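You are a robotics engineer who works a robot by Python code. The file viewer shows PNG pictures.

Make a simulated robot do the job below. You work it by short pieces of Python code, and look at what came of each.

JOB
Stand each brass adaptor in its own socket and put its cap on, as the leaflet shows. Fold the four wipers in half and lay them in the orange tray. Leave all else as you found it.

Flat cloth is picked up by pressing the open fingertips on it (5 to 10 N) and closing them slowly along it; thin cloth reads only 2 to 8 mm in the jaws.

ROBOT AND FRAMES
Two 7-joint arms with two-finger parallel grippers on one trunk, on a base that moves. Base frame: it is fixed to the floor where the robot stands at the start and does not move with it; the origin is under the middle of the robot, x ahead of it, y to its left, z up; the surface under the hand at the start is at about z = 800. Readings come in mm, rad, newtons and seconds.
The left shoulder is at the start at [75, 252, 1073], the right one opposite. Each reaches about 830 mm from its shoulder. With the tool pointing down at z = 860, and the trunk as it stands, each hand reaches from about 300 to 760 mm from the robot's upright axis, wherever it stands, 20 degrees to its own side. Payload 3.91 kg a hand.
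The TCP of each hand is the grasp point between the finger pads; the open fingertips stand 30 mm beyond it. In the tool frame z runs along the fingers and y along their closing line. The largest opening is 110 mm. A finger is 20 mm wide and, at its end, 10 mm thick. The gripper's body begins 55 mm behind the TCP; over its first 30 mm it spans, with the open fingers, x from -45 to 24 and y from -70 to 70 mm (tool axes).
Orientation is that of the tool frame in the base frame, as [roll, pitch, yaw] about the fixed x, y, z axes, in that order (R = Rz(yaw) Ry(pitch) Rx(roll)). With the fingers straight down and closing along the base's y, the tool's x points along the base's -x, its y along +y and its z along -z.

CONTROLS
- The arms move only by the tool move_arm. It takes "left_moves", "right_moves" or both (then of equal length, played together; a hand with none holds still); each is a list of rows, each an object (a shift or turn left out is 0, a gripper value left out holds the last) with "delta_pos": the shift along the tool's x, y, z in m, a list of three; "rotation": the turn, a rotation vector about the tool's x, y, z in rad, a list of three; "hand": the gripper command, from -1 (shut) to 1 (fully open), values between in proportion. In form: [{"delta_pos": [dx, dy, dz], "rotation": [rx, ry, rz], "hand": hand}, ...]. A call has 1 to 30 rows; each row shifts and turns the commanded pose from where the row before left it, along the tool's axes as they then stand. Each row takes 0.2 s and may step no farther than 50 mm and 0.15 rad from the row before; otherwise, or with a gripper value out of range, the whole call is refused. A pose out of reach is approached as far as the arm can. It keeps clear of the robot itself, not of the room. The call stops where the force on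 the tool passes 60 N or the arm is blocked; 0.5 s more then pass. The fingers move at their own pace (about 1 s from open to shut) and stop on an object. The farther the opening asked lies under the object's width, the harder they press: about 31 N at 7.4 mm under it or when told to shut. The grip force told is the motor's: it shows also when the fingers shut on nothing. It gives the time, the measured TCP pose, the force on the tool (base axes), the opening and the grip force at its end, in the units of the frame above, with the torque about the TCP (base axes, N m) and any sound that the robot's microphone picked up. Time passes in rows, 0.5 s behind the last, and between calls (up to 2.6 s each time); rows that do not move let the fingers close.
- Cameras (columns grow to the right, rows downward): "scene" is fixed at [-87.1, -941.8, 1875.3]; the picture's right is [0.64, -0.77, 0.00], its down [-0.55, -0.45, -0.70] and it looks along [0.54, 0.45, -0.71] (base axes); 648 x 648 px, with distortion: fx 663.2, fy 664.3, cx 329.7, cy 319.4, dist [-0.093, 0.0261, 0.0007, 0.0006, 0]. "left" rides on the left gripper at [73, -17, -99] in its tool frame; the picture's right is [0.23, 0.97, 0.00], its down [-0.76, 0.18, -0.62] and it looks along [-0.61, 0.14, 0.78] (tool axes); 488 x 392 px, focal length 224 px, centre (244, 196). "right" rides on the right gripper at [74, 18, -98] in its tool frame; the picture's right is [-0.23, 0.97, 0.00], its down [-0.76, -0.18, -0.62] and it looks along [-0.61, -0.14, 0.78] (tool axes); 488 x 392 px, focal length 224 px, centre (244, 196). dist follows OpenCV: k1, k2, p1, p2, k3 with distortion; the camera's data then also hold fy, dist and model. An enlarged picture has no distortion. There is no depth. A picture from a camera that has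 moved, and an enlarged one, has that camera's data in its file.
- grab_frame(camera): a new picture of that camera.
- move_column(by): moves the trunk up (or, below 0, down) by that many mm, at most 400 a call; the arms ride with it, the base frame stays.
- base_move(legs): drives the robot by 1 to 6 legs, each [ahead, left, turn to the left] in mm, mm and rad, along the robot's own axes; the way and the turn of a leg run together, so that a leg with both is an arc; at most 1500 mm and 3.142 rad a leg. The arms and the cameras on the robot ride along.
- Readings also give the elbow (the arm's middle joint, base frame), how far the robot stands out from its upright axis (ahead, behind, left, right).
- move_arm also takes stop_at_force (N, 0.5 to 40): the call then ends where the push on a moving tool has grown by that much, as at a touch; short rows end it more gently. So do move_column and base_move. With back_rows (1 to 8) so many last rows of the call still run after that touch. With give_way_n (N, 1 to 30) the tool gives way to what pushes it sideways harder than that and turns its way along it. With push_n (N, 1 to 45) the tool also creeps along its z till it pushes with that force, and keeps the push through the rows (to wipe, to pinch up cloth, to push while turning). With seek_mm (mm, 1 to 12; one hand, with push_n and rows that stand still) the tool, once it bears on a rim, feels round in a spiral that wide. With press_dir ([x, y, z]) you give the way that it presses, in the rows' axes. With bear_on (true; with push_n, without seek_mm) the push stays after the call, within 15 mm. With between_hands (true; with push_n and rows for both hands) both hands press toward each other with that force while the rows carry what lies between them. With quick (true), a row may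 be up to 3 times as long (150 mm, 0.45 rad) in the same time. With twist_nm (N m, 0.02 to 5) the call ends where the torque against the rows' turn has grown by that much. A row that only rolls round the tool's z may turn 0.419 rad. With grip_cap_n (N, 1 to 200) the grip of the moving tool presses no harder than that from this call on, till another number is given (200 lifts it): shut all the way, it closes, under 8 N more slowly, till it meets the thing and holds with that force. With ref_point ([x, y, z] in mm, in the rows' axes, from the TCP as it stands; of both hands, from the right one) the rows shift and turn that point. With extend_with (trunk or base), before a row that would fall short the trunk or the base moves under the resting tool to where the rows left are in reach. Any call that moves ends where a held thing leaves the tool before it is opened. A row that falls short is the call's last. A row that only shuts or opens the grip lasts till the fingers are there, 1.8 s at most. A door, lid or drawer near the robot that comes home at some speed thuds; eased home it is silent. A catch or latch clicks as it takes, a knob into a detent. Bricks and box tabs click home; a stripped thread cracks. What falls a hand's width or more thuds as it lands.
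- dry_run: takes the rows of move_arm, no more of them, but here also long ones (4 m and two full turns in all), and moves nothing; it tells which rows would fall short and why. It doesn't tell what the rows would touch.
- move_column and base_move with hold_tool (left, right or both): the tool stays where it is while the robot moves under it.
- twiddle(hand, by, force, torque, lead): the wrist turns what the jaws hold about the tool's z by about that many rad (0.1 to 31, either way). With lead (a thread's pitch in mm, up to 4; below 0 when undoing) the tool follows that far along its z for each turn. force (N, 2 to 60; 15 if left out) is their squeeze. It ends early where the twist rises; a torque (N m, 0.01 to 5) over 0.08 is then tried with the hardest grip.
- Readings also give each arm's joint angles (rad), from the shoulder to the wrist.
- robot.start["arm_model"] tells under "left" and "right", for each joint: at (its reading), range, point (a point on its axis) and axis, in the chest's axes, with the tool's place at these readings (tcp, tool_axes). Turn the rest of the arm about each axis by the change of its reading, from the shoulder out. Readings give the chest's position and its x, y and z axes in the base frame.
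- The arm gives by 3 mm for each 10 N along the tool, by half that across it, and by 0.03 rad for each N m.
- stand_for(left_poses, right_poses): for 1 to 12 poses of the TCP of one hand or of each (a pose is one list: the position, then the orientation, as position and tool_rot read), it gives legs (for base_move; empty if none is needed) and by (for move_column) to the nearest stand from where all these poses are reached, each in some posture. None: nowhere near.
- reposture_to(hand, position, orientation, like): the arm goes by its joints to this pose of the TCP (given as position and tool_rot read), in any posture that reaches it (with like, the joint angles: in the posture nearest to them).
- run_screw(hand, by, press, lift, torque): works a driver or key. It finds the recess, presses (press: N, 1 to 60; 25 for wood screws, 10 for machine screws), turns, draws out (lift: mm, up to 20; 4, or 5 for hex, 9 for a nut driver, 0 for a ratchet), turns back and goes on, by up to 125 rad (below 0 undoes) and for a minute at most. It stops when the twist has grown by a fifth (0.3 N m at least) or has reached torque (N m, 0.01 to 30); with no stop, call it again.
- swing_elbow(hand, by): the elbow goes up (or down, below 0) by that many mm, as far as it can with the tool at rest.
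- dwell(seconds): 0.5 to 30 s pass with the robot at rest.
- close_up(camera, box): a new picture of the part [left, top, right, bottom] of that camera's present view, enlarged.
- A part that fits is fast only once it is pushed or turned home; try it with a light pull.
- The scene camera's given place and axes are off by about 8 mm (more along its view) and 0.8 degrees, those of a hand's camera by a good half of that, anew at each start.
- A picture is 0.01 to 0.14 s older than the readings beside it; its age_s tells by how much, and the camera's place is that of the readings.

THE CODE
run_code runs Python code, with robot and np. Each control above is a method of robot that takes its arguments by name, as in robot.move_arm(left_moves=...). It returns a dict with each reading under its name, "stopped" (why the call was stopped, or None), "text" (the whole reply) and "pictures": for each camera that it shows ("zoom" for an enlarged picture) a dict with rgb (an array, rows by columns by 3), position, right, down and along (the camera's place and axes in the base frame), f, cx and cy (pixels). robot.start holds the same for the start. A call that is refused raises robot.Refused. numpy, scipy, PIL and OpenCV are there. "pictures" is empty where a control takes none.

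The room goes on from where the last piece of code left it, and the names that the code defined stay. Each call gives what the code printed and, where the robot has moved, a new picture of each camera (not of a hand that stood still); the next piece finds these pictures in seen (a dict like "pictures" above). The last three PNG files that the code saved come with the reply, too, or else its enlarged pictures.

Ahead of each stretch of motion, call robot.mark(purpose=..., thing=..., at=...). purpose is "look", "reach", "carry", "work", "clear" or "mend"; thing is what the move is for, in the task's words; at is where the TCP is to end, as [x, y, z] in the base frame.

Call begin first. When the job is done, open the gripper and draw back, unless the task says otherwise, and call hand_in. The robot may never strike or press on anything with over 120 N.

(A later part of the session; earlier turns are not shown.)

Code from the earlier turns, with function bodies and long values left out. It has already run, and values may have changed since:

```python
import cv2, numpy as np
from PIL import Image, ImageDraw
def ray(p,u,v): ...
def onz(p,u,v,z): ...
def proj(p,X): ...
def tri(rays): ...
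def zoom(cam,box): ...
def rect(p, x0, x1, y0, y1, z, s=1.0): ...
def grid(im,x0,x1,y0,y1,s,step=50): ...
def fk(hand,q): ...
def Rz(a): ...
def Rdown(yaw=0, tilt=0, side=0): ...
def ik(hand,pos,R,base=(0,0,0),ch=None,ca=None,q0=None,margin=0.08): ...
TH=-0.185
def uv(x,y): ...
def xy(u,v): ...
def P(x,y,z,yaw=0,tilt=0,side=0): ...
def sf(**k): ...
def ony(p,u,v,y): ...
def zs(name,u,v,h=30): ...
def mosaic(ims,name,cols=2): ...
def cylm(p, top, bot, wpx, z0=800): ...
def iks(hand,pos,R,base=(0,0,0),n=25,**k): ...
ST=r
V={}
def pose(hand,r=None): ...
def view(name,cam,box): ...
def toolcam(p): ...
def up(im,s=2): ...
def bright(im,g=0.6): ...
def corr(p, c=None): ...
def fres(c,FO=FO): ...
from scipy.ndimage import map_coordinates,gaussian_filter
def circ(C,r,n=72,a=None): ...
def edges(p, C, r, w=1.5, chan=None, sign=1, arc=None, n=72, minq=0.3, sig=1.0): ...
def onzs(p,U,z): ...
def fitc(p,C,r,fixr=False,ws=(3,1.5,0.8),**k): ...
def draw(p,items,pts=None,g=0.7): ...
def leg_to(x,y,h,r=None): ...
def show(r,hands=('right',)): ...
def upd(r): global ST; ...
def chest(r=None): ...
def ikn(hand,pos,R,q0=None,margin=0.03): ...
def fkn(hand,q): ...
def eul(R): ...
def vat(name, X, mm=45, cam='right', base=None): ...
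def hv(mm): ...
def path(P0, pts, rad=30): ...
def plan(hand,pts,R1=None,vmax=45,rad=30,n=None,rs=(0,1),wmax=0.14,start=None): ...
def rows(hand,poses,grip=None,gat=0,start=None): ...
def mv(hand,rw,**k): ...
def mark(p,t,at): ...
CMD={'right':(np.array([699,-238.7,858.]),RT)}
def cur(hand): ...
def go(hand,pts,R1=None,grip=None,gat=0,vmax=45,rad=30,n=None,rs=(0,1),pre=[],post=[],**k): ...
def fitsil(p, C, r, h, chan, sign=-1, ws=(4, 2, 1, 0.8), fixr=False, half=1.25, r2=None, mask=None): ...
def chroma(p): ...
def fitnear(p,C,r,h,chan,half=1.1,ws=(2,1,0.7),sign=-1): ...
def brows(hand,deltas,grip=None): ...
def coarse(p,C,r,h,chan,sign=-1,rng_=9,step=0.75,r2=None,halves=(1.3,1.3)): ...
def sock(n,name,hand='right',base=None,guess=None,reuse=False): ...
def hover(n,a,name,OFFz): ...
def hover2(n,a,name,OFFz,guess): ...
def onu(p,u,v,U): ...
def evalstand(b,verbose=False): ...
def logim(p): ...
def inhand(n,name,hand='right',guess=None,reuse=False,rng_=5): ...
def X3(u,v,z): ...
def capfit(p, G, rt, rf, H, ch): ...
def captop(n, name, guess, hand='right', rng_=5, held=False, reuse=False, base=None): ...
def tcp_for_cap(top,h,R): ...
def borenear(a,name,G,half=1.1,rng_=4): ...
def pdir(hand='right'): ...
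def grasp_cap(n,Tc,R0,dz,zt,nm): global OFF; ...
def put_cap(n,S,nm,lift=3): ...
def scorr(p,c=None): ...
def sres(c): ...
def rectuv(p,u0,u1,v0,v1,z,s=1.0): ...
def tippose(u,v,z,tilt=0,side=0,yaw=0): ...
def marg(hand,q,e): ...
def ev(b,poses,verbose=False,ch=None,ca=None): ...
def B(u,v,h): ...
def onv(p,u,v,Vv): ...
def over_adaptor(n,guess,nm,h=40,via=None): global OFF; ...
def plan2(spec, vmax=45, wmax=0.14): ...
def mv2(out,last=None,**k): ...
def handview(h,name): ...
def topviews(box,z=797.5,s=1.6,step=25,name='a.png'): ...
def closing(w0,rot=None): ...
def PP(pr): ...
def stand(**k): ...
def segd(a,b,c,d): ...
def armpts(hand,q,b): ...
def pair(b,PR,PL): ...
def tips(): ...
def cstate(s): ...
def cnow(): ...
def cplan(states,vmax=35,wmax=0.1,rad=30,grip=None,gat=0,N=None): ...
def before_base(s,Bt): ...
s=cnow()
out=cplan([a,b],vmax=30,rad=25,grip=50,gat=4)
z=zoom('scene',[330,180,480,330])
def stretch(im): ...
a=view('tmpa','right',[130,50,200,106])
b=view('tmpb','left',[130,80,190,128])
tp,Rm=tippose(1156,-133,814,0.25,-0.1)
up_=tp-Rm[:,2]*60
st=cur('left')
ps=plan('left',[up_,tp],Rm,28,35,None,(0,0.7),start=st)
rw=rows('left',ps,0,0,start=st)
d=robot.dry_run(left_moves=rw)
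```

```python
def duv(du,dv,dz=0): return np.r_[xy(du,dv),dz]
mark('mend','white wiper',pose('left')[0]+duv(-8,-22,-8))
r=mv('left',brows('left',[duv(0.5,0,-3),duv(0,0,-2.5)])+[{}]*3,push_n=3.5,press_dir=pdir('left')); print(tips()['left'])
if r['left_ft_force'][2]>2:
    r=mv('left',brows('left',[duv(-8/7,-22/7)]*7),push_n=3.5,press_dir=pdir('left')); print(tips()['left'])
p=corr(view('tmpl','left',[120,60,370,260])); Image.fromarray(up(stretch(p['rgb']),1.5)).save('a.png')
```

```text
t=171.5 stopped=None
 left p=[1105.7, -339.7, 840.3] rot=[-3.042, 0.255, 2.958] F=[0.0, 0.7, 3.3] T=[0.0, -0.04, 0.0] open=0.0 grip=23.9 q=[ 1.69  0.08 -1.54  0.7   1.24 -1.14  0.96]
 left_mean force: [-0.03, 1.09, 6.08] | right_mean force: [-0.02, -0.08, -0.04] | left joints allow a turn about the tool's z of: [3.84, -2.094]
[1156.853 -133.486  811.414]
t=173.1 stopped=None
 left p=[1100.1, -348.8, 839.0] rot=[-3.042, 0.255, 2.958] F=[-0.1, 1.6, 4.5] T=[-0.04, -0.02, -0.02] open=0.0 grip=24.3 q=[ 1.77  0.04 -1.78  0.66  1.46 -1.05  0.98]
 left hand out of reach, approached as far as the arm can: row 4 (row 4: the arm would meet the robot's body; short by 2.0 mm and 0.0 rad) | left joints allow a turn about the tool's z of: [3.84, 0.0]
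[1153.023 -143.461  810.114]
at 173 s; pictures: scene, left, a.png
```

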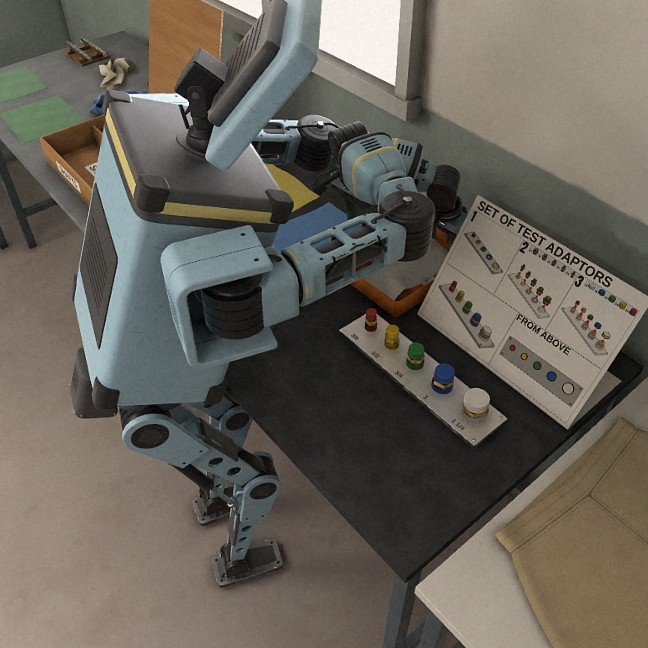

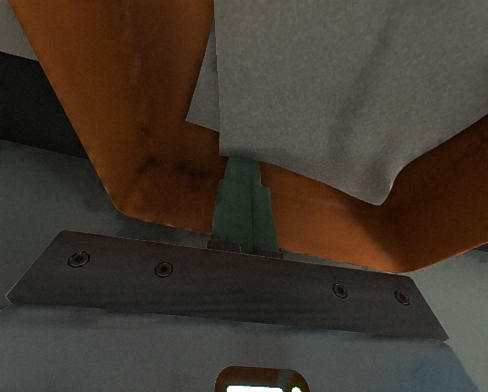

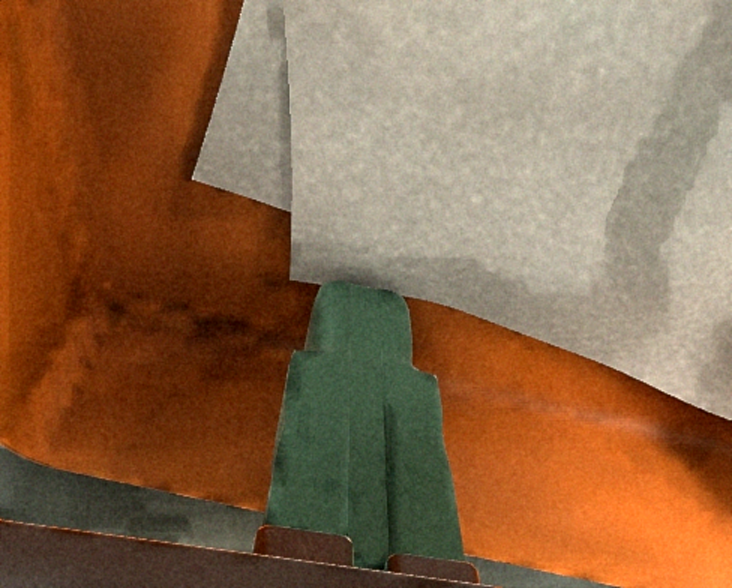

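```python
p=corr(V['tmpl'])
for px in ((193/1.5,180/1.5),(291/1.5,279/1.5)): print(uv(*onz(p,*px,806)[:2]))
bnow=tuple(ST['robot x, y, heading'])
for nm,(uc,vc) in dict(blue=(927,117),yellow=(928,397),pink=(639,387)).items():
    print(nm)
    cands=[bnow] if nm=='blue' else []
    if nm=='blue': cands+=[B(460,v_,h) for v_ in (40,90,140) for h in (-0.28,-0.1)]
    if nm=='yellow': cands+=[B(u_,v_,h) for u_ in (420,460) for v_ in (260,320) for h in (-0.28,-0.1,0.05)]
    if nm=='pink': cands+=[B(u_,v_,h) for u_ in (230,280) for v_ in (260,320) for h in (-0.2,0,0.13)]
    for b in cands:
        print('  ',uv(*b[:2]).round(),round(b[2]-TH,2),pair(b,tippose(uc-90,vc,800),tippose(uc+90,vc,800)),pair(b,tippose(uc-90,vc,975),tippose(uc+90,vc,975)))
```

```text
[1129.135 -182.082]
[1148.64 -160.28]
blue
   [465. -21.] -0.29 (np.float64(-0.2), 180) (np.float64(-0.21), 178)
   [460.  40.] -0.28 (np.float64(0.1), 164) (np.float64(0.11), 164)
   [460.  40.] -0.1 (np.float64(0.3), 153) (np.float64(0.32), 154)
   [460.  90.] -0.28 (np.float64(0.26), 167) (np.float64(0.27), 167)
   [460.  90.] -0.1 (np.float64(0.28), 155) (np.float64(0.32), 158)
   [460. 140.] -0.28 (np.float64(0.32), 168) (np.float64(0.36), 169)
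   [460. 140.] -0.1 (np.float64(0.23), 156) (np.float64(0.28), 159)
yellow
   [420. 260.] -0.28 (np.float64(-0.29), 181) (np.float64(-0.26), 176)
   [420. 260.] -0.1 (np.float64(0.08), 132) (np.float64(0.11), 133)
   [420. 260.] 0.05 (np.float64(0.18), 115) (np.float64(0.23), 117)
   [420. 320.] -0.28 (np.float64(0.06), 153) (np.float64(0.08), 153)
   [420. 320.] -0.1 (np.float64(0.24), 138) (np.float64(0.28), 140)
   [420. 320.] 0.05 (np.float64(0.14), 118) (np.float64(0.2), 123)
   [460. 260.] -0.28 (np.float64(-0.18), 177) (np.float64(-0.19), 175)
   [460. 260.] -0.1 (np.float64(0.12), 147) (np.float64(0.13), 147)
   [460. 260.] 0.05 (np.float64(0.27), 134) (np.float64(0.31), 135)
   [460. 320.] -0.28 (np.float64(0.1), 163) (np.float64(0.11), 163)
   [460. 320.] -0.1 (np.float64(0.3), 153) (np.float64(0.32), 154)
   [460. 320.] 0.05 (np.float64(0.23), 139) (np.float64(0.28), 142)
pink
   [230. 260.] -0.2 (np.float64(0.06), 168) (np.float64(0.06), 167)
   [230. 260.] 0.0 (np.float64(0.26), 158) (np.float64(0.26), 159)
   [230. 260.] 0.13 (np.float64(0.33), 149) (np.float64(0.37), 150)
   [230. 320.] -0.2 (np.float64(0.25), 172) (np.float64(0.24), 172)
   [230. 320.] 0.0 (np.float64(0.35), 163) (np.float64(0.39), 164)
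   [230. 320.] 0.13 (np.float64(0.3), 154) (np.float64(0.34), 156)
   [280. 260.] -0.2 (np.float64(0.07), 175) (np.float64(0.04), 175)
   [280. 260.] 0.0 (np.float64(0.24), 169) (np.float64(0.22), 169)
   [280. 260.] 0.13 (np.float64(0.36), 162) (np.float64(0.34), 161)
   [280. 320.] -0.2 (np.float64(0.24), 178) (np.float64(0.22), 176)
   [280. 320.] 0.0 (np.float64(0.42), 172) (np.float64(0.39), 167)
   [280. 320.] 0.13 (np.float64(0.37), 166) (np.float64(0.37), 158)
at 173 s; pictures: none, as the robot has not moved
```

```python
BB=B(460,100,-0.25)
SBl=np.array([927,117,885,-0.04,0,0,0,180,3]); sp=before_base(SBl,BB); c=cstate(sp); print(sp)
CMD['left']=CMD['right']=None
pl,Rl=pose('left')
spec={'right':dict(pts=[c['right'][0]+[0,0,25],c['right'][0]],R=c['right'][1],grip=40,rs=(0,0.8)),
      'left':dict(pts=[pl+duv(-12,8,85),c['left'][0]],R=c['left'][1],grip=40,gat=3,rs=(0.3,1),rad=35)}
out,last=plan2(spec,vmax=36); d=robot.dry_run(**out); print(d['text'])
if 'every row' in d['text']:
    mark('reach','blue wiper',cstate(SBl)['right'][0])
    r=mv2(out,last)
    topviews((850,1220,-270,30),z=804,s=1.7,step=50,name='b.png')
```

```text
[932.641 -22.386 885.     -0.079   0.      0.      0.    180.      3.   ]
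every row is in reach
t=175.4 stopped=None
 right p=[825.7, -170.1, 915.5] rot=[3.138, -0.004, 2.878] F=[0.0, 0.1, 0.2] T=[-0.01, 0.01, 0.0] open=40.5 grip=0.0 q=[ 1.8  -0.09 -1.64  1.62  1.41 -1.52  1.51]
 left p=[999.9, -217.9, 918.1] rot=[3.141, 0.0, 2.876] F=[-0.4, -0.1, 0.0] T=[0.02, -0.06, -0.01] open=40.1 grip=0.1 q=[ 1.96  0.53 -1.78  1.56  1.58 -1.36  1.24]
 left joints allow a turn about the tool's z of: [4.189, -1.745] | right joints allow a turn about the tool's z of: [1.571, -4.363]
at 175 s; pictures: scene, right, left, b.png
```

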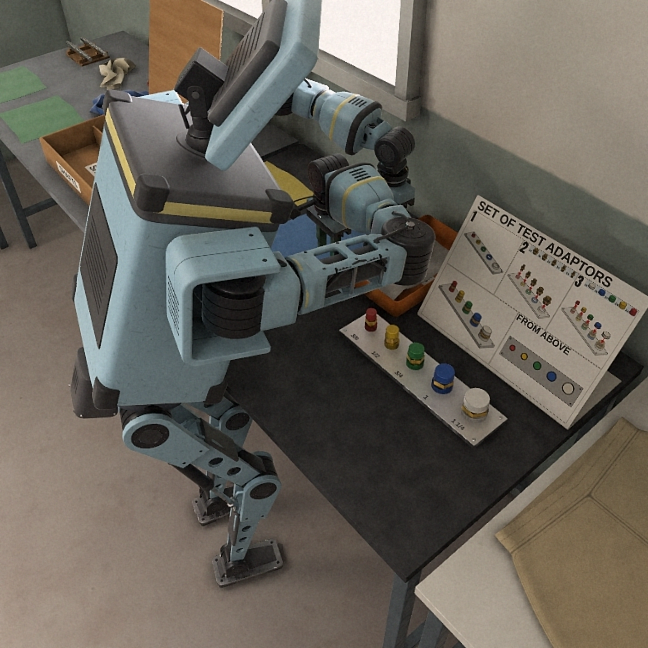

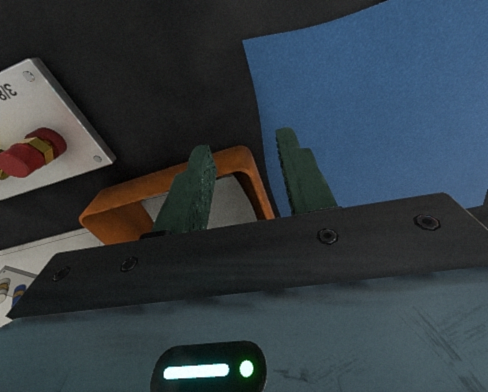

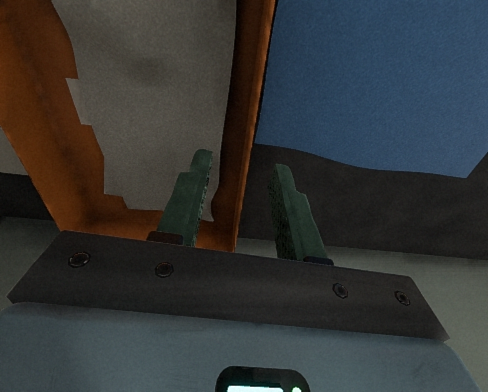

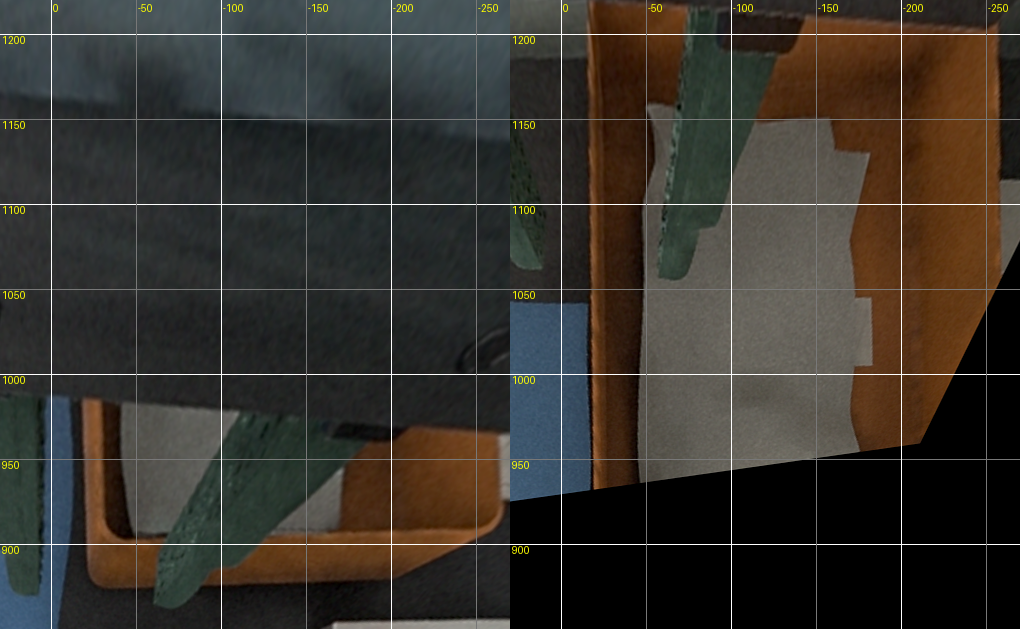

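```python
r=upd(robot.base_move(legs=[leg_to(*BB)])); show(r,('right','left')); print(r['robot x, y, heading'],uv(*r['robot x, y, heading'][:2])); print(tips())
def clothedges(col,h,z,us,vc):
    p=corr(view('tmp'+h,h,[0,0,488,392])); box=(min(us)-2,max(us)+2,vc-160,vc+160); im=rectuv(p,*box,z,2).astype(float); out=[]
    for u_ in us:
        row=im[int((box[1]-u_)*2)-2:int((box[1]-u_)*2)+3].mean(0); vs=box[3]-(np.arange(len(row))+.5)/2
        f=gaussian_filter(row@np.array(col),1.5); g=np.gradient(f); a=np.abs(vs-(vc+125))<16; b=np.abs(vs-(vc-125))<16
        vl=vs[a][np.argmax(g[a])]; vr=vs[b][np.argmin(g[b])]; out.append((u_,vl,vr,(vl+vr)/2,vl-vr))
    print(h); print(np.array(out).round(1)); return np.array(out)
clothedges((-.5,0,1),'right',798,[810,837,870,900,927],120); clothedges((-.5,0,1),'left',801,[927,960,990,1017,1035],114)
topviews((770,1100,-60,290),z=799,step=50)
```

```text
t=177.4 stopped=None
 right p=[845.7, -34.4, 915.2] rot=[3.138, -0.004, 2.918] F=[0.1, 0.1, 0.1] T=[-0.01, 0.01, -0.01] open=40.5 grip=0.0 q=[ 1.8  -0.09 -1.64  1.62  1.41 -1.52  1.51]
 left p=[1022.0, -75.0, 918.1] rot=[-3.141, -0.002, 2.916] F=[0.1, -0.2, -0.2] T=[0.05, 0.0, 0.0] open=40.1 grip=0.0 q=[ 1.96  0.53 -1.78  1.56  1.58 -1.36  1.24]
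[474.2, 9.2, -0.436] [464.416  96.27 ]
{'right': array([837.481, 121.863, 885.2  ]), 'left': array([1018.296,  114.258,  888.1  ])}
right
[[810.  247.2  -1.8 122.8 249. ]
 [837.  243.8  -2.2 120.8 246. ]
 [870.  243.2  -5.8 118.8 249. ]
 [900.  242.8  -9.8 116.5 252.5]
 [927.  241.2 -13.2 114.  254.5]]
left
[[ 927.   237.8    4.8  121.2  233. ]
 [ 960.   233.8  -17.2  108.2  251. ]
 [ 990.   231.2  -15.8  107.8  247. ]
 [1017.   231.2  -14.8  108.2  246. ]
 [1035.   232.2  -15.2  108.5  247.5]]
at 177 s; pictures: scene, right, left, a.png
```

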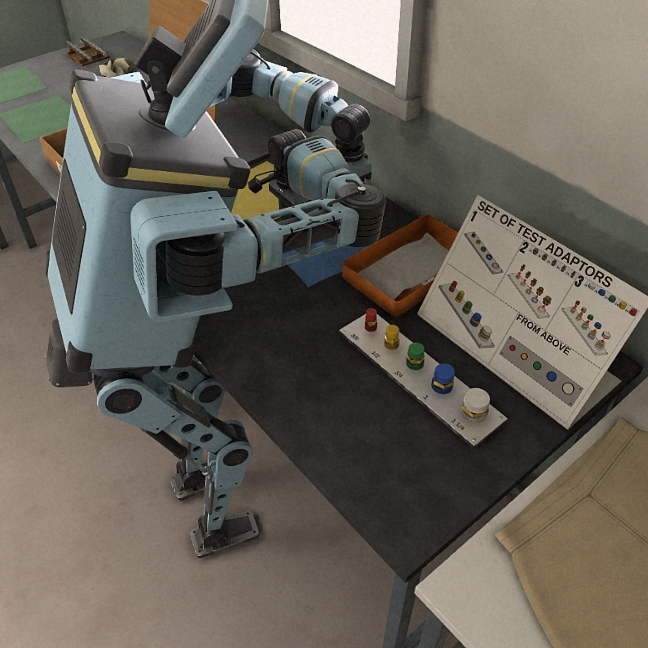

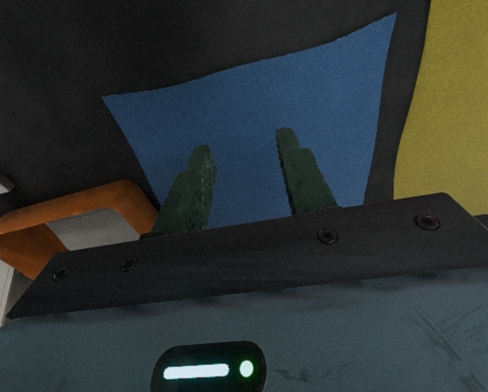

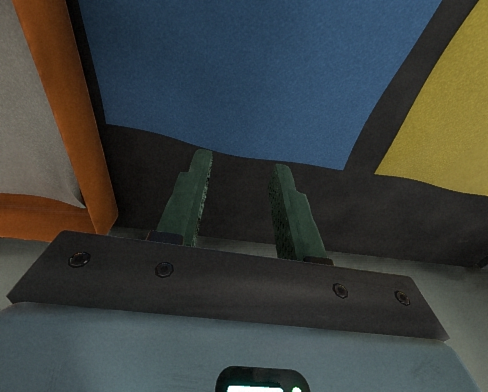

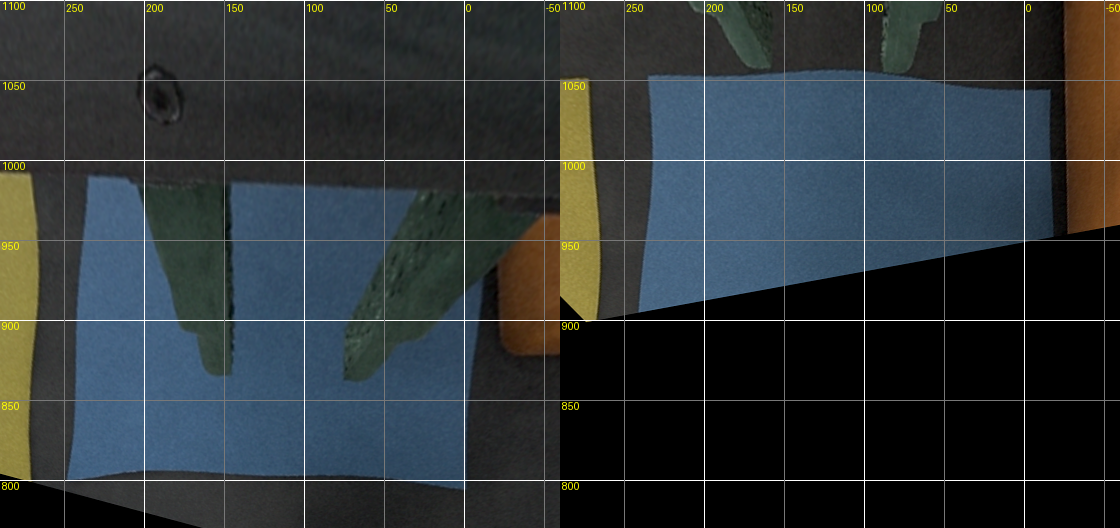

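```python
def land(name,pR,pL,zR=803.5,zL=807.5,force=9):
    ang=np.arctan2(pL[1]-pR[1],pL[0]-pR[0]); CMD['left']=CMD['right']=None
    a=tippose(*pR,zR,0,0,ang); b=tippose(*pL,zL,0,0,ang)
    out,last=plan2({'right':dict(pts=[a[0]+[0,0,25],a[0]],R=a[1],rad=20),'left':dict(pts=[b[0]+[0,0,25],b[0]],R=b[1],rad=20)},vmax=22)
    mark('reach',name,a[0]-[0,0,4])
    r=mv2(out,last); T0={h:(np.array(r[h+'_torque']),np.array(r[h+'_ft_force'])) for h in('right','left')}
    r=mv2({'right_moves':[{}]*5,'left_moves':[{}]*5},push_n=force)
    lev={}
    for h in('right','left'):
        R=pose(h)[1]; F=R.T@(np.array(r[h+'_ft_force'])-T0[h][1]); T_=R.T@(np.array(r[h+'_torque'])-T0[h][0])
        y=(T_[0]+0.03*F[1])/F[2]*1000; lev[h]=y; print(h,'F',F,'CoP y mm',round(y,1))
    print(tips()); return lev
lev=land('blue wiper',(838,121),(1019,108.5))
```

```text
t=178.9 stopped=None
 right p=[846.2, -35.2, 832.7] rot=[-3.138, 0.002, 2.89] F=[0.0, -0.1, 0.4] T=[0.01, 0.01, -0.01] open=40.5 grip=0.1 q=[ 1.66 -0.11 -1.75  1.53  1.28 -1.42  1.5 ]
 left p=[1021.2, -80.8, 837.1] rot=[3.14, 0.0, 2.889] F=[-0.3, 0.1, 0.0] T=[0.0, -0.04, 0.0] open=40.1 grip=0.1 q=[ 1.83  0.47 -1.84  1.45  1.49 -1.24  1.19]
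 left joints allow a turn about the tool's z of: [4.189, -1.745] | right joints allow a turn about the tool's z of: [1.92, -4.538]
t=180.2 stopped=None
 right p=[845.9, -34.9, 829.6] rot=[-3.135, 0.003, 2.89] F=[0.8, -1.6, 8.9] T=[-0.16, 0.06, 0.02] open=40.5 grip=0.7 q=[ 1.66 -0.11 -1.75  1.52  1.27 -1.42  1.49]
 left p=[1021.0, -80.7, 833.6] rot=[-3.14, 0.002, 2.89] F=[0.0, 2.2, 9.4] T=[-0.04, 0.03, 0.0] open=39.9 grip=0.0 q=[ 1.82  0.47 -1.84  1.44  1.48 -1.23  1.19]
 left_mean force: [-0.19, 1.68, 7.13] | right_mean force: [0.43, -1.09, 7.06] | left joints allow a turn about the tool's z of: [4.189, -1.745] | right joints allow a turn about the tool's z of: [1.92, -4.538]
right F [-1.174 -1.31  -8.488] CoP y mm -16.2
left F [ 0.213  2.094 -9.404] CoP y mm -12.7
{'right': array([837.962, 121.093, 799.601]), 'left': array([1018.479,  108.435,  803.6  ])}
at 180 s; pictures: scene, right, left
```

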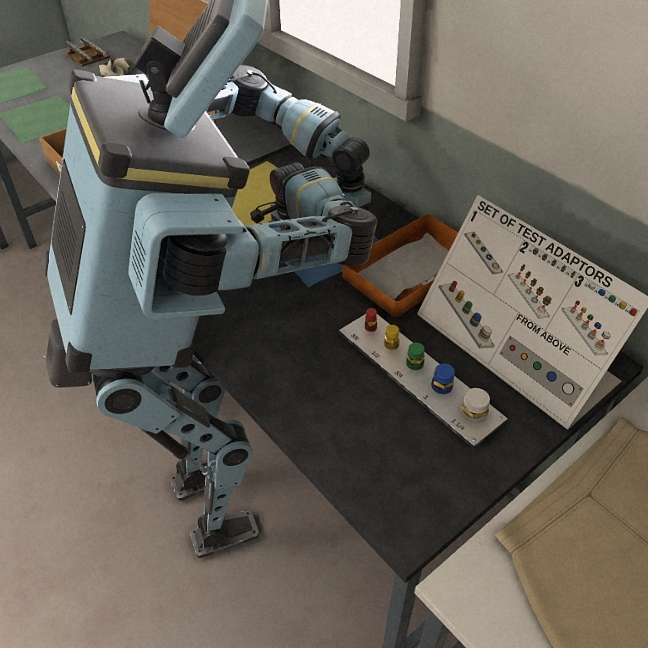

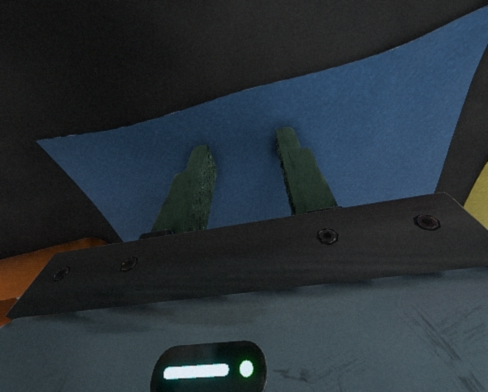

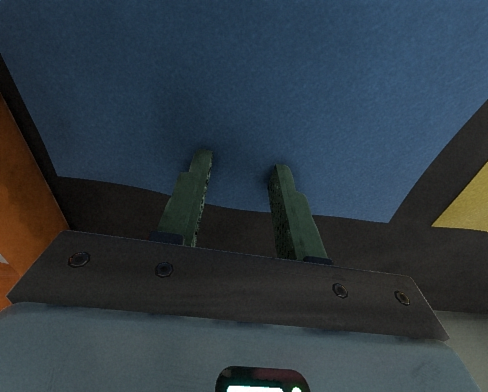

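```python
Z0={'right':(np.array([0.01,0.01,-0.01]),np.array([0,-0.1,0.4])),'left':(np.array([0,-0.04,0]),np.array([-0.3,0.1,0]))}
def cop(r,Z0):
    lev={}
    for h in('right','left'):
        R=pose(h)[1]; F=R.T@(np.array(r[h+'_ft_force'])-Z0[h][1]); T_=R.T@(np.array(r[h+'_torque'])-Z0[h][0])
        y=(T_[0]+0.03*F[1])/F[2]*1000; lev[h]=y; print(h,'F',F,'CoP y mm',round(y,1))
    return lev
mark('work','blue wiper',pose('right')[0])
r=mv2({'right_moves':[{'rotation':[0.009,0,0]},{}],'left_moves':[{'rotation':[0.008,0,0]},{}]},push_n=9); lev=cop(r,Z0)
```

```text
t=180.9 stopped=None
 right p=[845.9, -34.9, 829.6] rot=[-3.135, 0.003, 2.89] F=[0.0, -1.4, 10.8] T=[-0.21, 0.11, 0.01] open=40.5 grip=0.1 q=[ 1.66 -0.11 -1.75  1.52  1.27 -1.42  1.49]
 left p=[1021.0, -80.6, 833.6] rot=[-3.138, 0.005, 2.89] F=[0.1, 1.9, 7.6] T=[0.0, 0.05, 0.0] open=39.9 grip=0.3 q=[ 1.82  0.47 -1.84  1.45  1.48 -1.23  1.19]
 left joints allow a turn about the tool's z of: [4.189, -1.745] | right joints allow a turn about the tool's z of: [1.571, -4.538]
right F [ -0.355  -1.328 -10.39 ] CoP y mm -19.1
left F [ 0.023  1.816 -7.607] CoP y mm -10.1
at 181 s; pictures: scene
```

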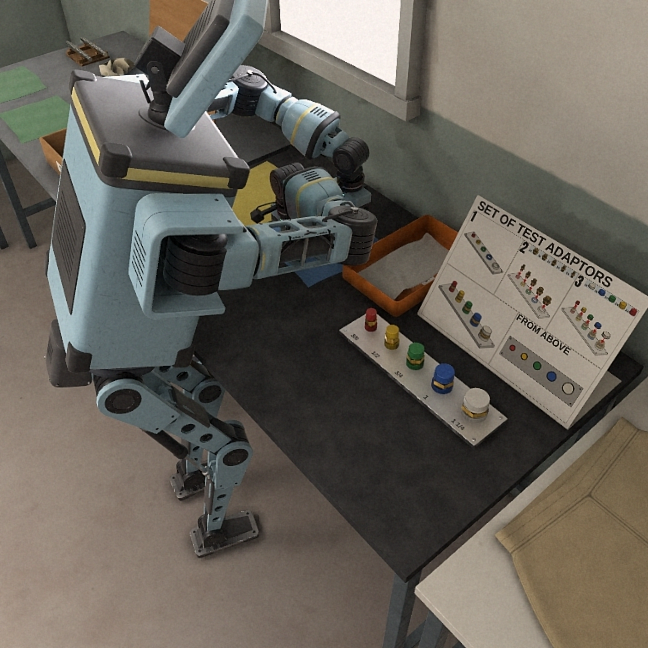

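```python
r=mv2({'right_moves':[{'rotation':[0.012,0,0]},{},{}],'left_moves':[{'rotation':[0.008,0,0]},{},{}]},push_n=9); lev=cop(r,Z0)
```

```text
t=181.8 stopped=None
 right p=[846.0, -34.5, 829.7] rot=[-3.124, 0.005, 2.89] F=[1.2, -1.6, 9.9] T=[0.2, -0.05, -0.03] open=40.3 grip=0.1 q=[ 1.66 -0.12 -1.75  1.51  1.27 -1.43  1.5 ]
 left p=[1021.1, -80.5, 833.6] rot=[-3.135, 0.002, 2.89] F=[-0.3, 1.4, 8.0] T=[0.11, 0.0, 0.0] open=39.9 grip=0.0 q=[ 1.82  0.47 -1.84  1.45  1.48 -1.23  1.19]
 left_mean force: [-0.19, 1.26, 8.33] | right_mean force: [1.11, 0.17, 8.2] | left joints allow a turn about the tool's z of: [4.189, -1.745] | right joints allow a turn about the tool's z of: [1.571, -4.538]
right F [-1.583 -1.321 -9.47 ] CoP y mm 25.2
left F [ 0.308  1.206 -8.009] CoP y mm 7.5
at 182 s; pictures: scene
```

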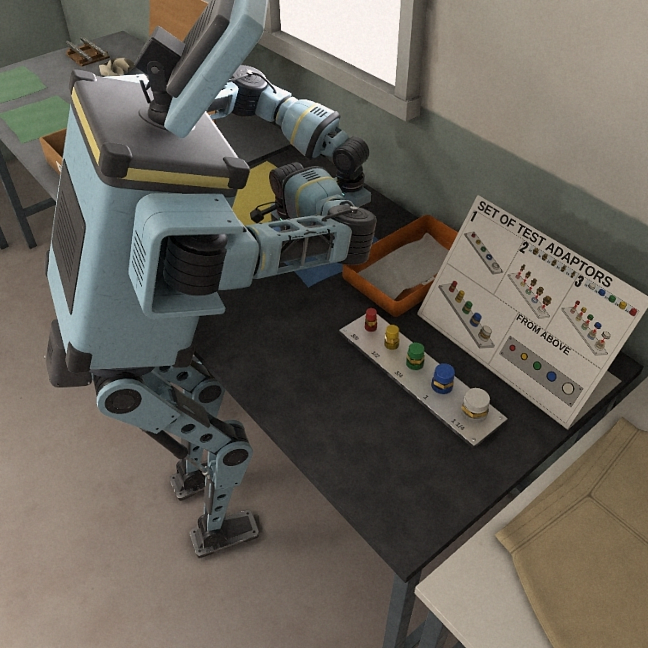

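```python
r=mv2({'right_moves':[{'rotation':[-0.009,0,0]},{},{}],'left_moves':[{},{},{}]},push_n=9); lev=cop(r,Z0)
```

```text
t=182.5 stopped=None
 right p=[846.1, -34.8, 829.6] rot=[-3.129, 0.0, 2.89] F=[0.2, -1.5, 9.2] T=[0.0, 0.0, 0.0] open=40.5 grip=0.1 q=[ 1.66 -0.11 -1.75  1.51  1.27 -1.43  1.49]
 left p=[1021.1, -80.5, 833.6] rot=[-3.135, 0.002, 2.89] F=[0.1, 1.9, 8.5] T=[0.15, 0.01, 0.01] open=39.9 grip=0.1 q=[ 1.82  0.47 -1.83  1.45  1.48 -1.23  1.19]
 left_mean force: [-0.07, 1.47, 8.71] | right_mean force: [0.38, -0.44, 9.32] | left joints allow a turn about the tool's z of: [4.189, -1.745] | right joints allow a turn about the tool's z of: [1.571, -4.538]
right F [-0.542 -1.417 -8.783] CoP y mm 4.0
left F [ 0.044  1.787 -8.512] CoP y mm 9.3
at 183 s; pictures: scene
```

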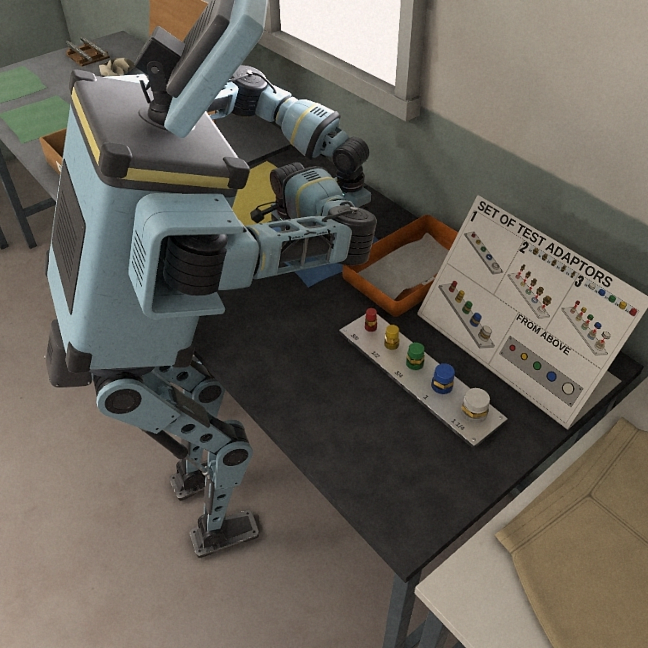

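```python
def clothedges(col,h,z,us,vc,half=125,quiet=False):
    p=corr(view('tmp'+h,h,[0,0,488,392])); box=(min(us)-2,max(us)+2,vc-160,vc+160); im=rectuv(p,*box,z,2).astype(float); out=[]
    for u_ in us:
        row=im[int((box[1]-u_)*2)-2:int((box[1]-u_)*2)+3].mean(0); vs=box[3]-(np.arange(len(row))+.5)/2
        f=gaussian_filter(row@np.array(col),1.5); g=np.gradient(f); a=np.abs(vs-(vc+half))<18; b=np.abs(vs-(vc-half))<18
        vl=vs[a][np.argmax(g[a])]; vr=vs[b][np.argmin(g[b])]; out.append((u_,vl,vr,(vl+vr)/2,vl-vr))
    print(h); print(np.array(out).round(1)); return np.array(out)
clothedges((-.5,0,1),'right',798,[815,837,870],120); clothedges((-.5,0,1),'left',801,[980,1017,1035],108)
cl=[{'hand':hv(w)} for w in (34,28,22,16,10,0)]
r=mv2({'right_moves':cl,'left_moves':cl},push_n=9)
clothedges((-.5,0,1),'right',798,[815,837,870],120,110); clothedges((-.5,0,1),'left',801,[980,1017,1035],108,110)
a=view('tmpa','right',[120,60,370,260]); b=view('tmpb','left',[120,60,370,260]); mosaic([bright(a['rgb']),bright(b['rgb'])],'a.png')
```

```text
right
[[815.  246.2  -2.2 122.  248.5]
 [837.  244.8  -2.8 121.  247.5]
 [870.  243.8  -5.8 119.  249.5]]
left
[[ 980.   231.8  -17.2  107.2  249. ]
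 [1017.   230.8  -15.8  107.5  246.5]
 [1035.   232.2  -15.8  108.2  248. ]]
t=189.9 stopped=None
 right p=[846.2, -34.5, 829.6] rot=[-3.128, 0.002, 2.885] F=[0.2, -1.6, 8.1] T=[-0.04, 0.01, 0.01] open=2.5 grip=11.9 q=[ 1.66 -0.12 -1.75  1.51  1.27 -1.43  1.5 ]
 left p=[1021.6, -80.8, 833.7] rot=[-3.127, 0.003, 2.892] F=[0.0, 2.5, 9.7] T=[0.11, 0.08, 0.01] open=0.0 grip=24.0 q=[ 1.82  0.48 -1.83  1.44  1.48 -1.22  1.19]
 left_mean force: [0.33, 2.63, 8.94] | right_mean force: [-0.03, -1.29, 8.98] | left joints allow a turn about the tool's z of: [4.189, -1.745] | right joints allow a turn about the tool's z of: [1.92, -4.538]
right
[[815.  229.8  13.8 121.8 216. ]
 [837.  228.8  11.2 120.  217.5]
 [870.  228.8   5.2 117.  223.5]]
left
[[ 980.   221.8  -12.2  104.8  234. ]
 [1017.   223.8  -13.8  105.   237.5]
 [1035.   226.2  -15.2  105.5  241.5]]
at 190 s; pictures: scene, right, left, a.png
```

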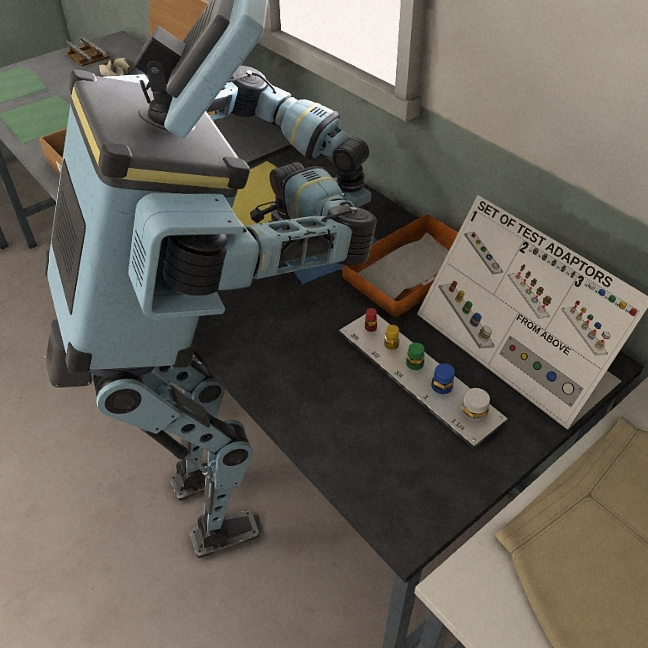

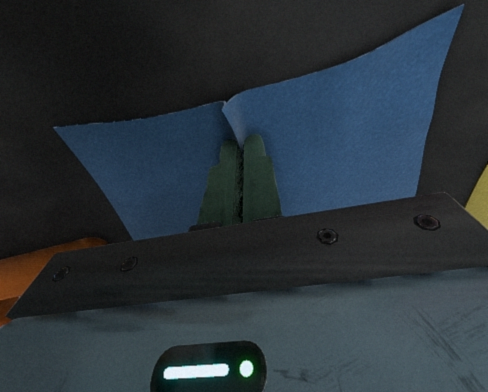

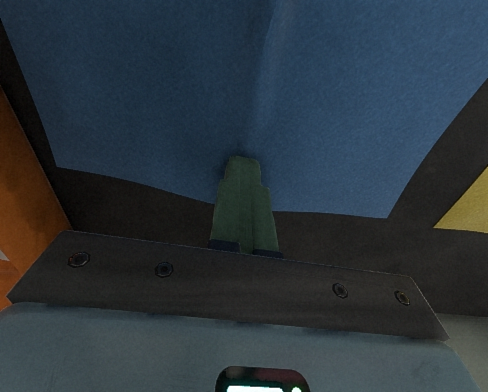

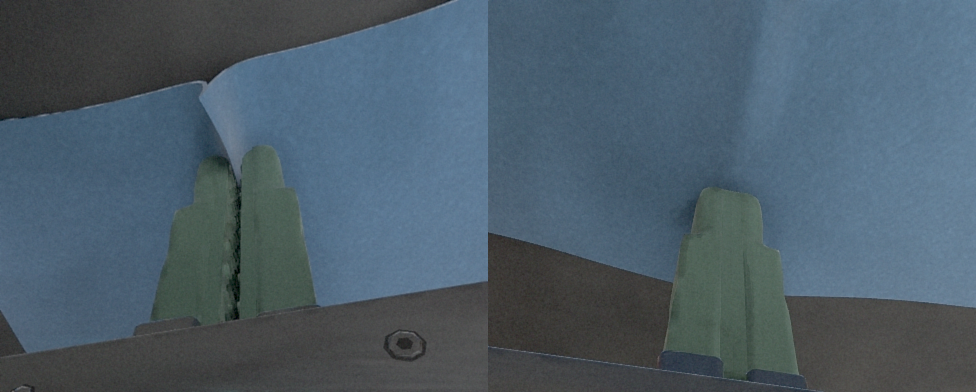

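```python
mark('mend','blue wiper',pose('left')[0])
r=mv('left',[{'delta_pos':[0,-0.001,-0.006],'rotation':[-0.008,0,0]},{'delta_pos':[0,-0.002,-0.004],'rotation':[-0.006,0,0],'hand':hv(52)},{'delta_pos':[0,0,0.0005]},{'delta_pos':[0,0,0.002]}])
Z0['left']=(np.array(r['left_torque']),np.array(r['left_ft_force']))
r=mv('left',[{}]*5,push_n=8); cop(ST,Z0); print(tips())
clothedges((-.5,0,1),'left',801,[980,1017,1035],108,120)
```

```text
t=191.1 stopped=None
 left p=[1020.1, -84.0, 836.9] rot=[-3.138, -0.002, 2.892] F=[0.1, -0.5, -0.1] T=[0.08, 0.0, 0.0] open=51.7 grip=0.1 q=[ 1.82  0.47 -1.82  1.44  1.48 -1.24  1.19]
 left joints allow a turn about the tool's z of: [4.189, -1.745]
t=192.3 stopped=None
 left p=[1019.8, -84.0, 833.7] rot=[-3.136, 0.0, 2.89] F=[-1.8, 0.7, 7.9] T=[0.07, -0.03, -0.01] open=51.7 grip=0.1 q=[ 1.81  0.46 -1.82  1.44  1.48 -1.24  1.19]
 left_mean force: [-1.55, 0.49, 6.14] | right_mean force: [-0.05, -1.62, 9.05] | left joints allow a turn about the tool's z of: [4.189, -1.745]
right F [-0.669 -1.818 -9.375] CoP y mm 1.7
left F [ 2.139  0.644 -8.004] CoP y mm -2.7
{'right': array([838.137, 121.333, 799.503]), 'left': array([1017.839,  104.855,  803.7  ])}
left
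[[ 980.   221.8  -12.8  104.5  234.5]
 [1017.   223.8  -13.8  105.   237.5]
 [1035.   225.8  -15.2  105.2  241. ]]
at 192 s; pictures: scene, left, 490_zoom.png
```

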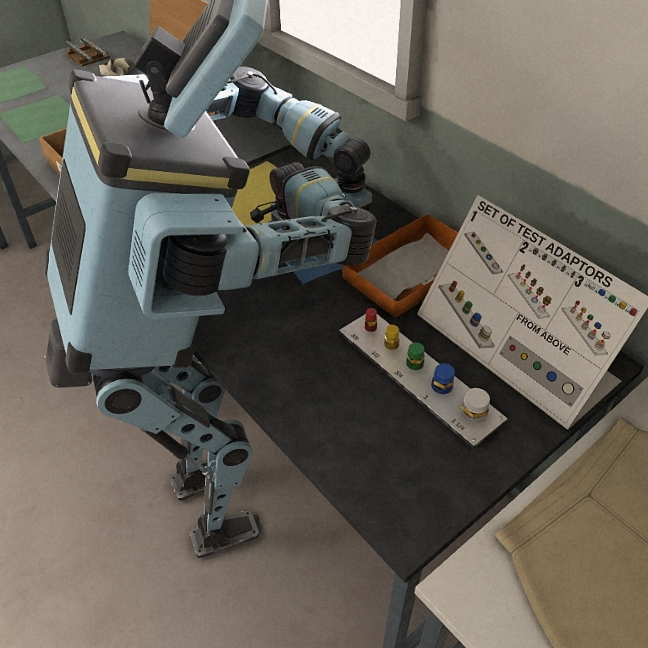

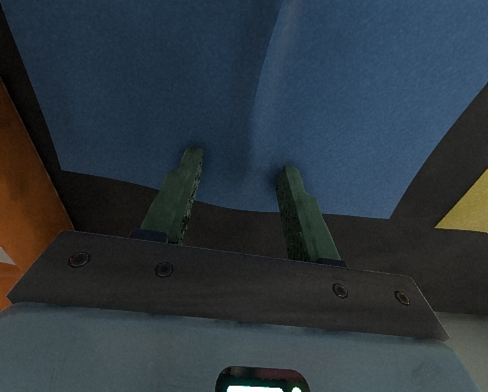

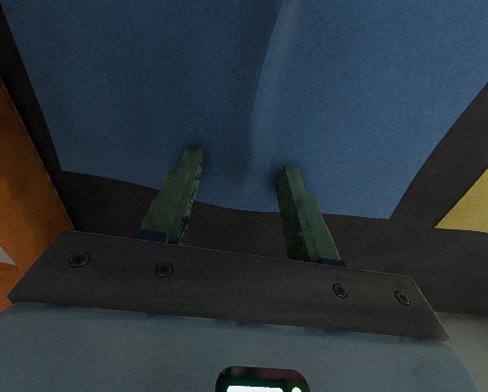

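```python
mark('work','blue wiper',pose('left')[0])
cl=[{'hand':hv(w)} for w in (46,40,34,28,22,16,10,0)]
r=mv('left',cl,push_n=7.5)
clothedges((-.5,0,1),'right',798,[815,837,870],120,110); clothedges((-.5,0,1),'left',801,[980,1017,1035],105,105)
a=view('tmpa','right',[120,60,370,260]); b=view('tmpb','left',[120,60,370,260]); mosaic([bright(a['rgb']),bright(b['rgb'])],'a.png')
```

```text
t=194.0 stopped=stopped in row 3 (left hand): the held thing left the tool; the commanded pose is now the measured one
 left p=[1020.2, -84.6, 833.7] rot=[-3.138, 0.0, 2.89] F=[-0.4, 0.0, 1.6] T=[0.05, -0.05, 0.0] open=32.7 grip=0.1 q=[ 1.81  0.46 -1.82  1.44  1.48 -1.24  1.19]
 left_mean force: [-1.22, 0.49, 7.63] | right_mean force: [-0.05, -1.59, 9.21] | left joints allow a turn about the tool's z of: [4.189, -1.745] | stopped in row 3 (left hand): the held thing left the tool; the commanded pose is now the measured one
right
[[815.  229.8  13.8 121.8 216. ]
 [837.  227.8  11.8 119.8 216. ]
 [870.  227.8   6.8 117.2 221. ]]
left
[[ 980.   217.8   -8.2  104.8  226. ]
 [1017.   217.2   -8.8  104.2  226. ]
 [1035.   218.8   -9.8  104.5  228.5]]
at 194 s; pictures: scene, left, a.png
```

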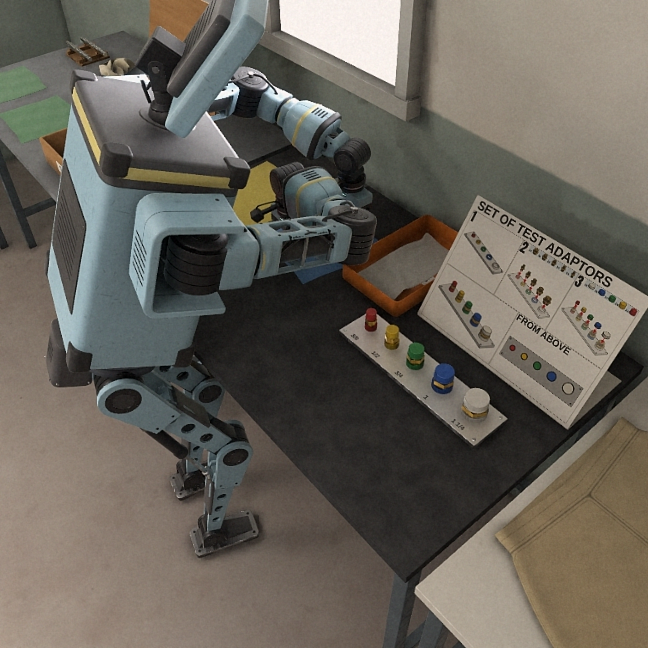

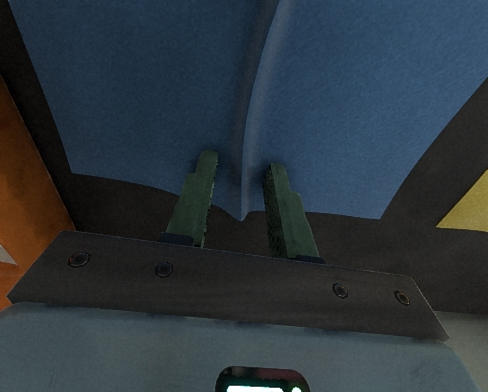

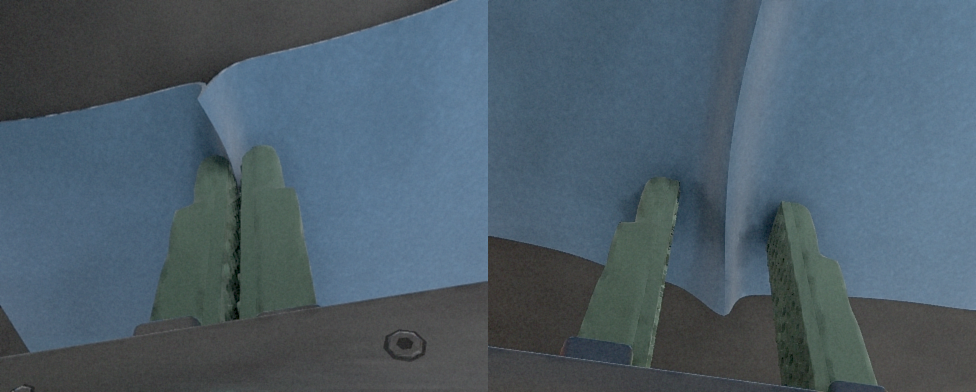

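```python
r=mv('left',[{},{}]+[{'hand':hv(w)} for w in (26,19,12,0)],push_n=7.5)
clothedges((-.5,0,1),'left',801,[980,1017,1035],105,103)
a=view('tmpa','right',[120,60,370,260]); b=view('tmpb','left',[120,60,370,260]); mosaic([bright(a['rgb']),bright(b['rgb'])],'a.png'); print(ST['right_opening'],ST['left_opening'])
```

```text
t=200.5 stopped=None
 left p=[1021.2, -85.1, 833.6] rot=[-3.141, 0.0, 2.891] F=[-0.8, 1.4, 6.2] T=[0.04, -0.07, 0.01] open=2.7 grip=7.7 q=[ 1.81  0.46 -1.81  1.43  1.47 -1.25  1.19]
 left_mean force: [-0.92, 1.55, 7.35] | right_mean force: [-0.18, 0.51, 1.66] | left joints allow a turn about the tool's z of: [4.189, -1.745]
left
[[ 980.   211.8   -3.2  104.2  215. ]
 [1017.   209.8   -1.8  104.   211.5]
 [1035.   210.2   -1.8  104.2  212. ]]
2.5 2.7
at 201 s; pictures: scene, left, a.png
```

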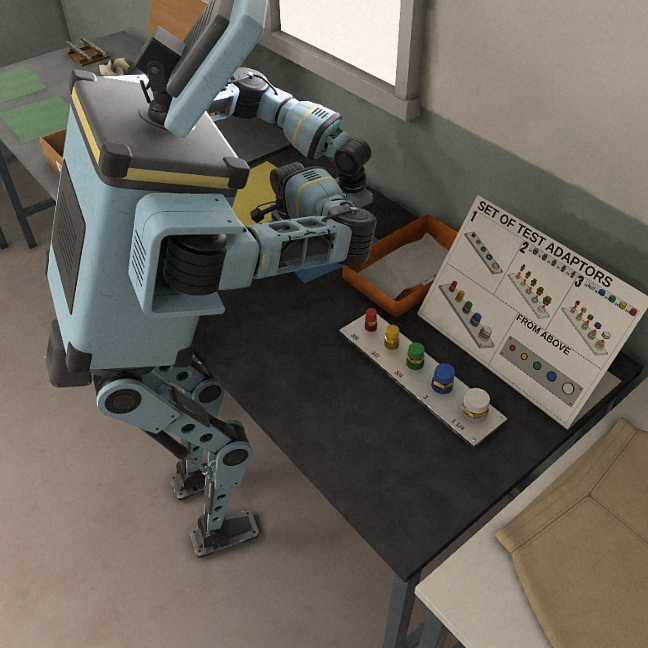

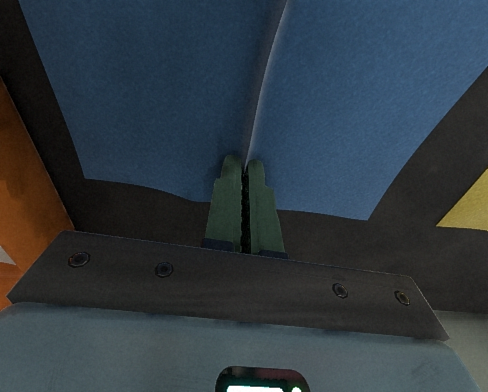

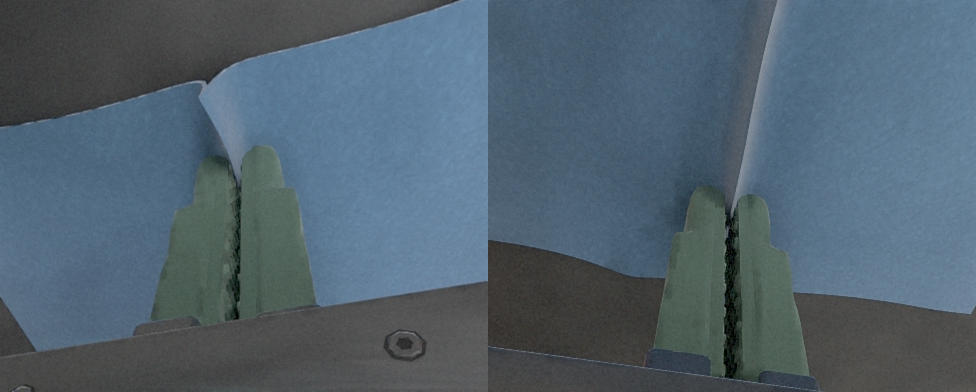

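```python
BT=B(462,-20,-0.28)
def lift_and_carry(name):
    s=cnow(); print(s); sep=s[7]-2.5
    SA=np.array([1022,-148,978,0,0.2,0.15,-0.4,sep,2.5]); sp=before_base(SA,BT)
    a=s.copy(); a[2]=955; a[7]=s[7]-1.5; a[6]=0
    out=cplan([a,sp],vmax=26,rad=45); d=robot.dry_run(**out); print(len(out['right_moves']),d['text'])
    if 'every row' not in d['text']: return None
    mark('work',name,cstate(sp)['right'][0])
    r=mv2(out)
    if r['stopped'] is None and 1<r['right_opening']<8 and 1<r['left_opening']<8:
        mark('carry',name,cstate(SA)['right'][0])
        r=upd(robot.base_move(legs=[leg_to(*BT)])); show(r,('right','left')); print(uv(*r['robot x, y, heading'][:2]),r['robot x, y, heading'][2]-TH); print(cnow())
    return sep
sep=lift_and_carry('blue wiper')
z=zoom('scene',[300,150,480,330]); Image.fromarray(bright(z['rgb'],0.8)).save('c.png')
```

```text
[928.937 112.7   799.903  -0.094  -0.002   0.     -0.007 181.78    3.697]
14 every row is in reach
t=203.8 stopped=None
 right p=[915.4, -177.1, 1004.3] rot=[-2.737, 0.201, 2.984] F=[0.7, -0.1, -0.1] T=[0.01, 0.01, 0.0] open=2.5 grip=12.3 q=[ 2.1   0.   -1.73  1.54  1.4  -1.74  1.28]
 left p=[1093.8, -205.8, 1005.0] rot=[-2.742, 0.149, 2.988] F=[-1.5, 0.9, 0.4] T=[-0.06, -0.07, 0.02] open=2.5 grip=6.9 q=[ 1.96  0.33 -1.56  1.14  1.63 -1.15  1.05]
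 left joints allow a turn about the tool's z of: [4.014, -1.92] | right joints allow a turn about the tool's z of: [1.745, -4.189]
t=205.8 stopped=None
 right p=[884.5, -306.4, 1004.0] rot=[-2.74, 0.2, 2.957] F=[0.9, -0.2, -0.3] T=[0.02, 0.03, 0.01] open=2.5 grip=12.2 q=[ 2.09  0.01 -1.73  1.55  1.4  -1.74  1.28]
 left p=[1062.2, -339.3, 1004.8] rot=[-2.742, 0.15, 2.96] F=[-1.6, 0.7, 0.1] T=[-0.05, -0.08, 0.04] open=2.5 grip=6.8 q=[ 1.96  0.33 -1.56  1.14  1.63 -1.15  1.05]
[457.544 -21.402] -0.278
[1020.958 -149.987  976.937    0.002    0.199    0.15    -0.401  179.399    0.537]
at 206 s; pictures: scene, right, left, c.png
```

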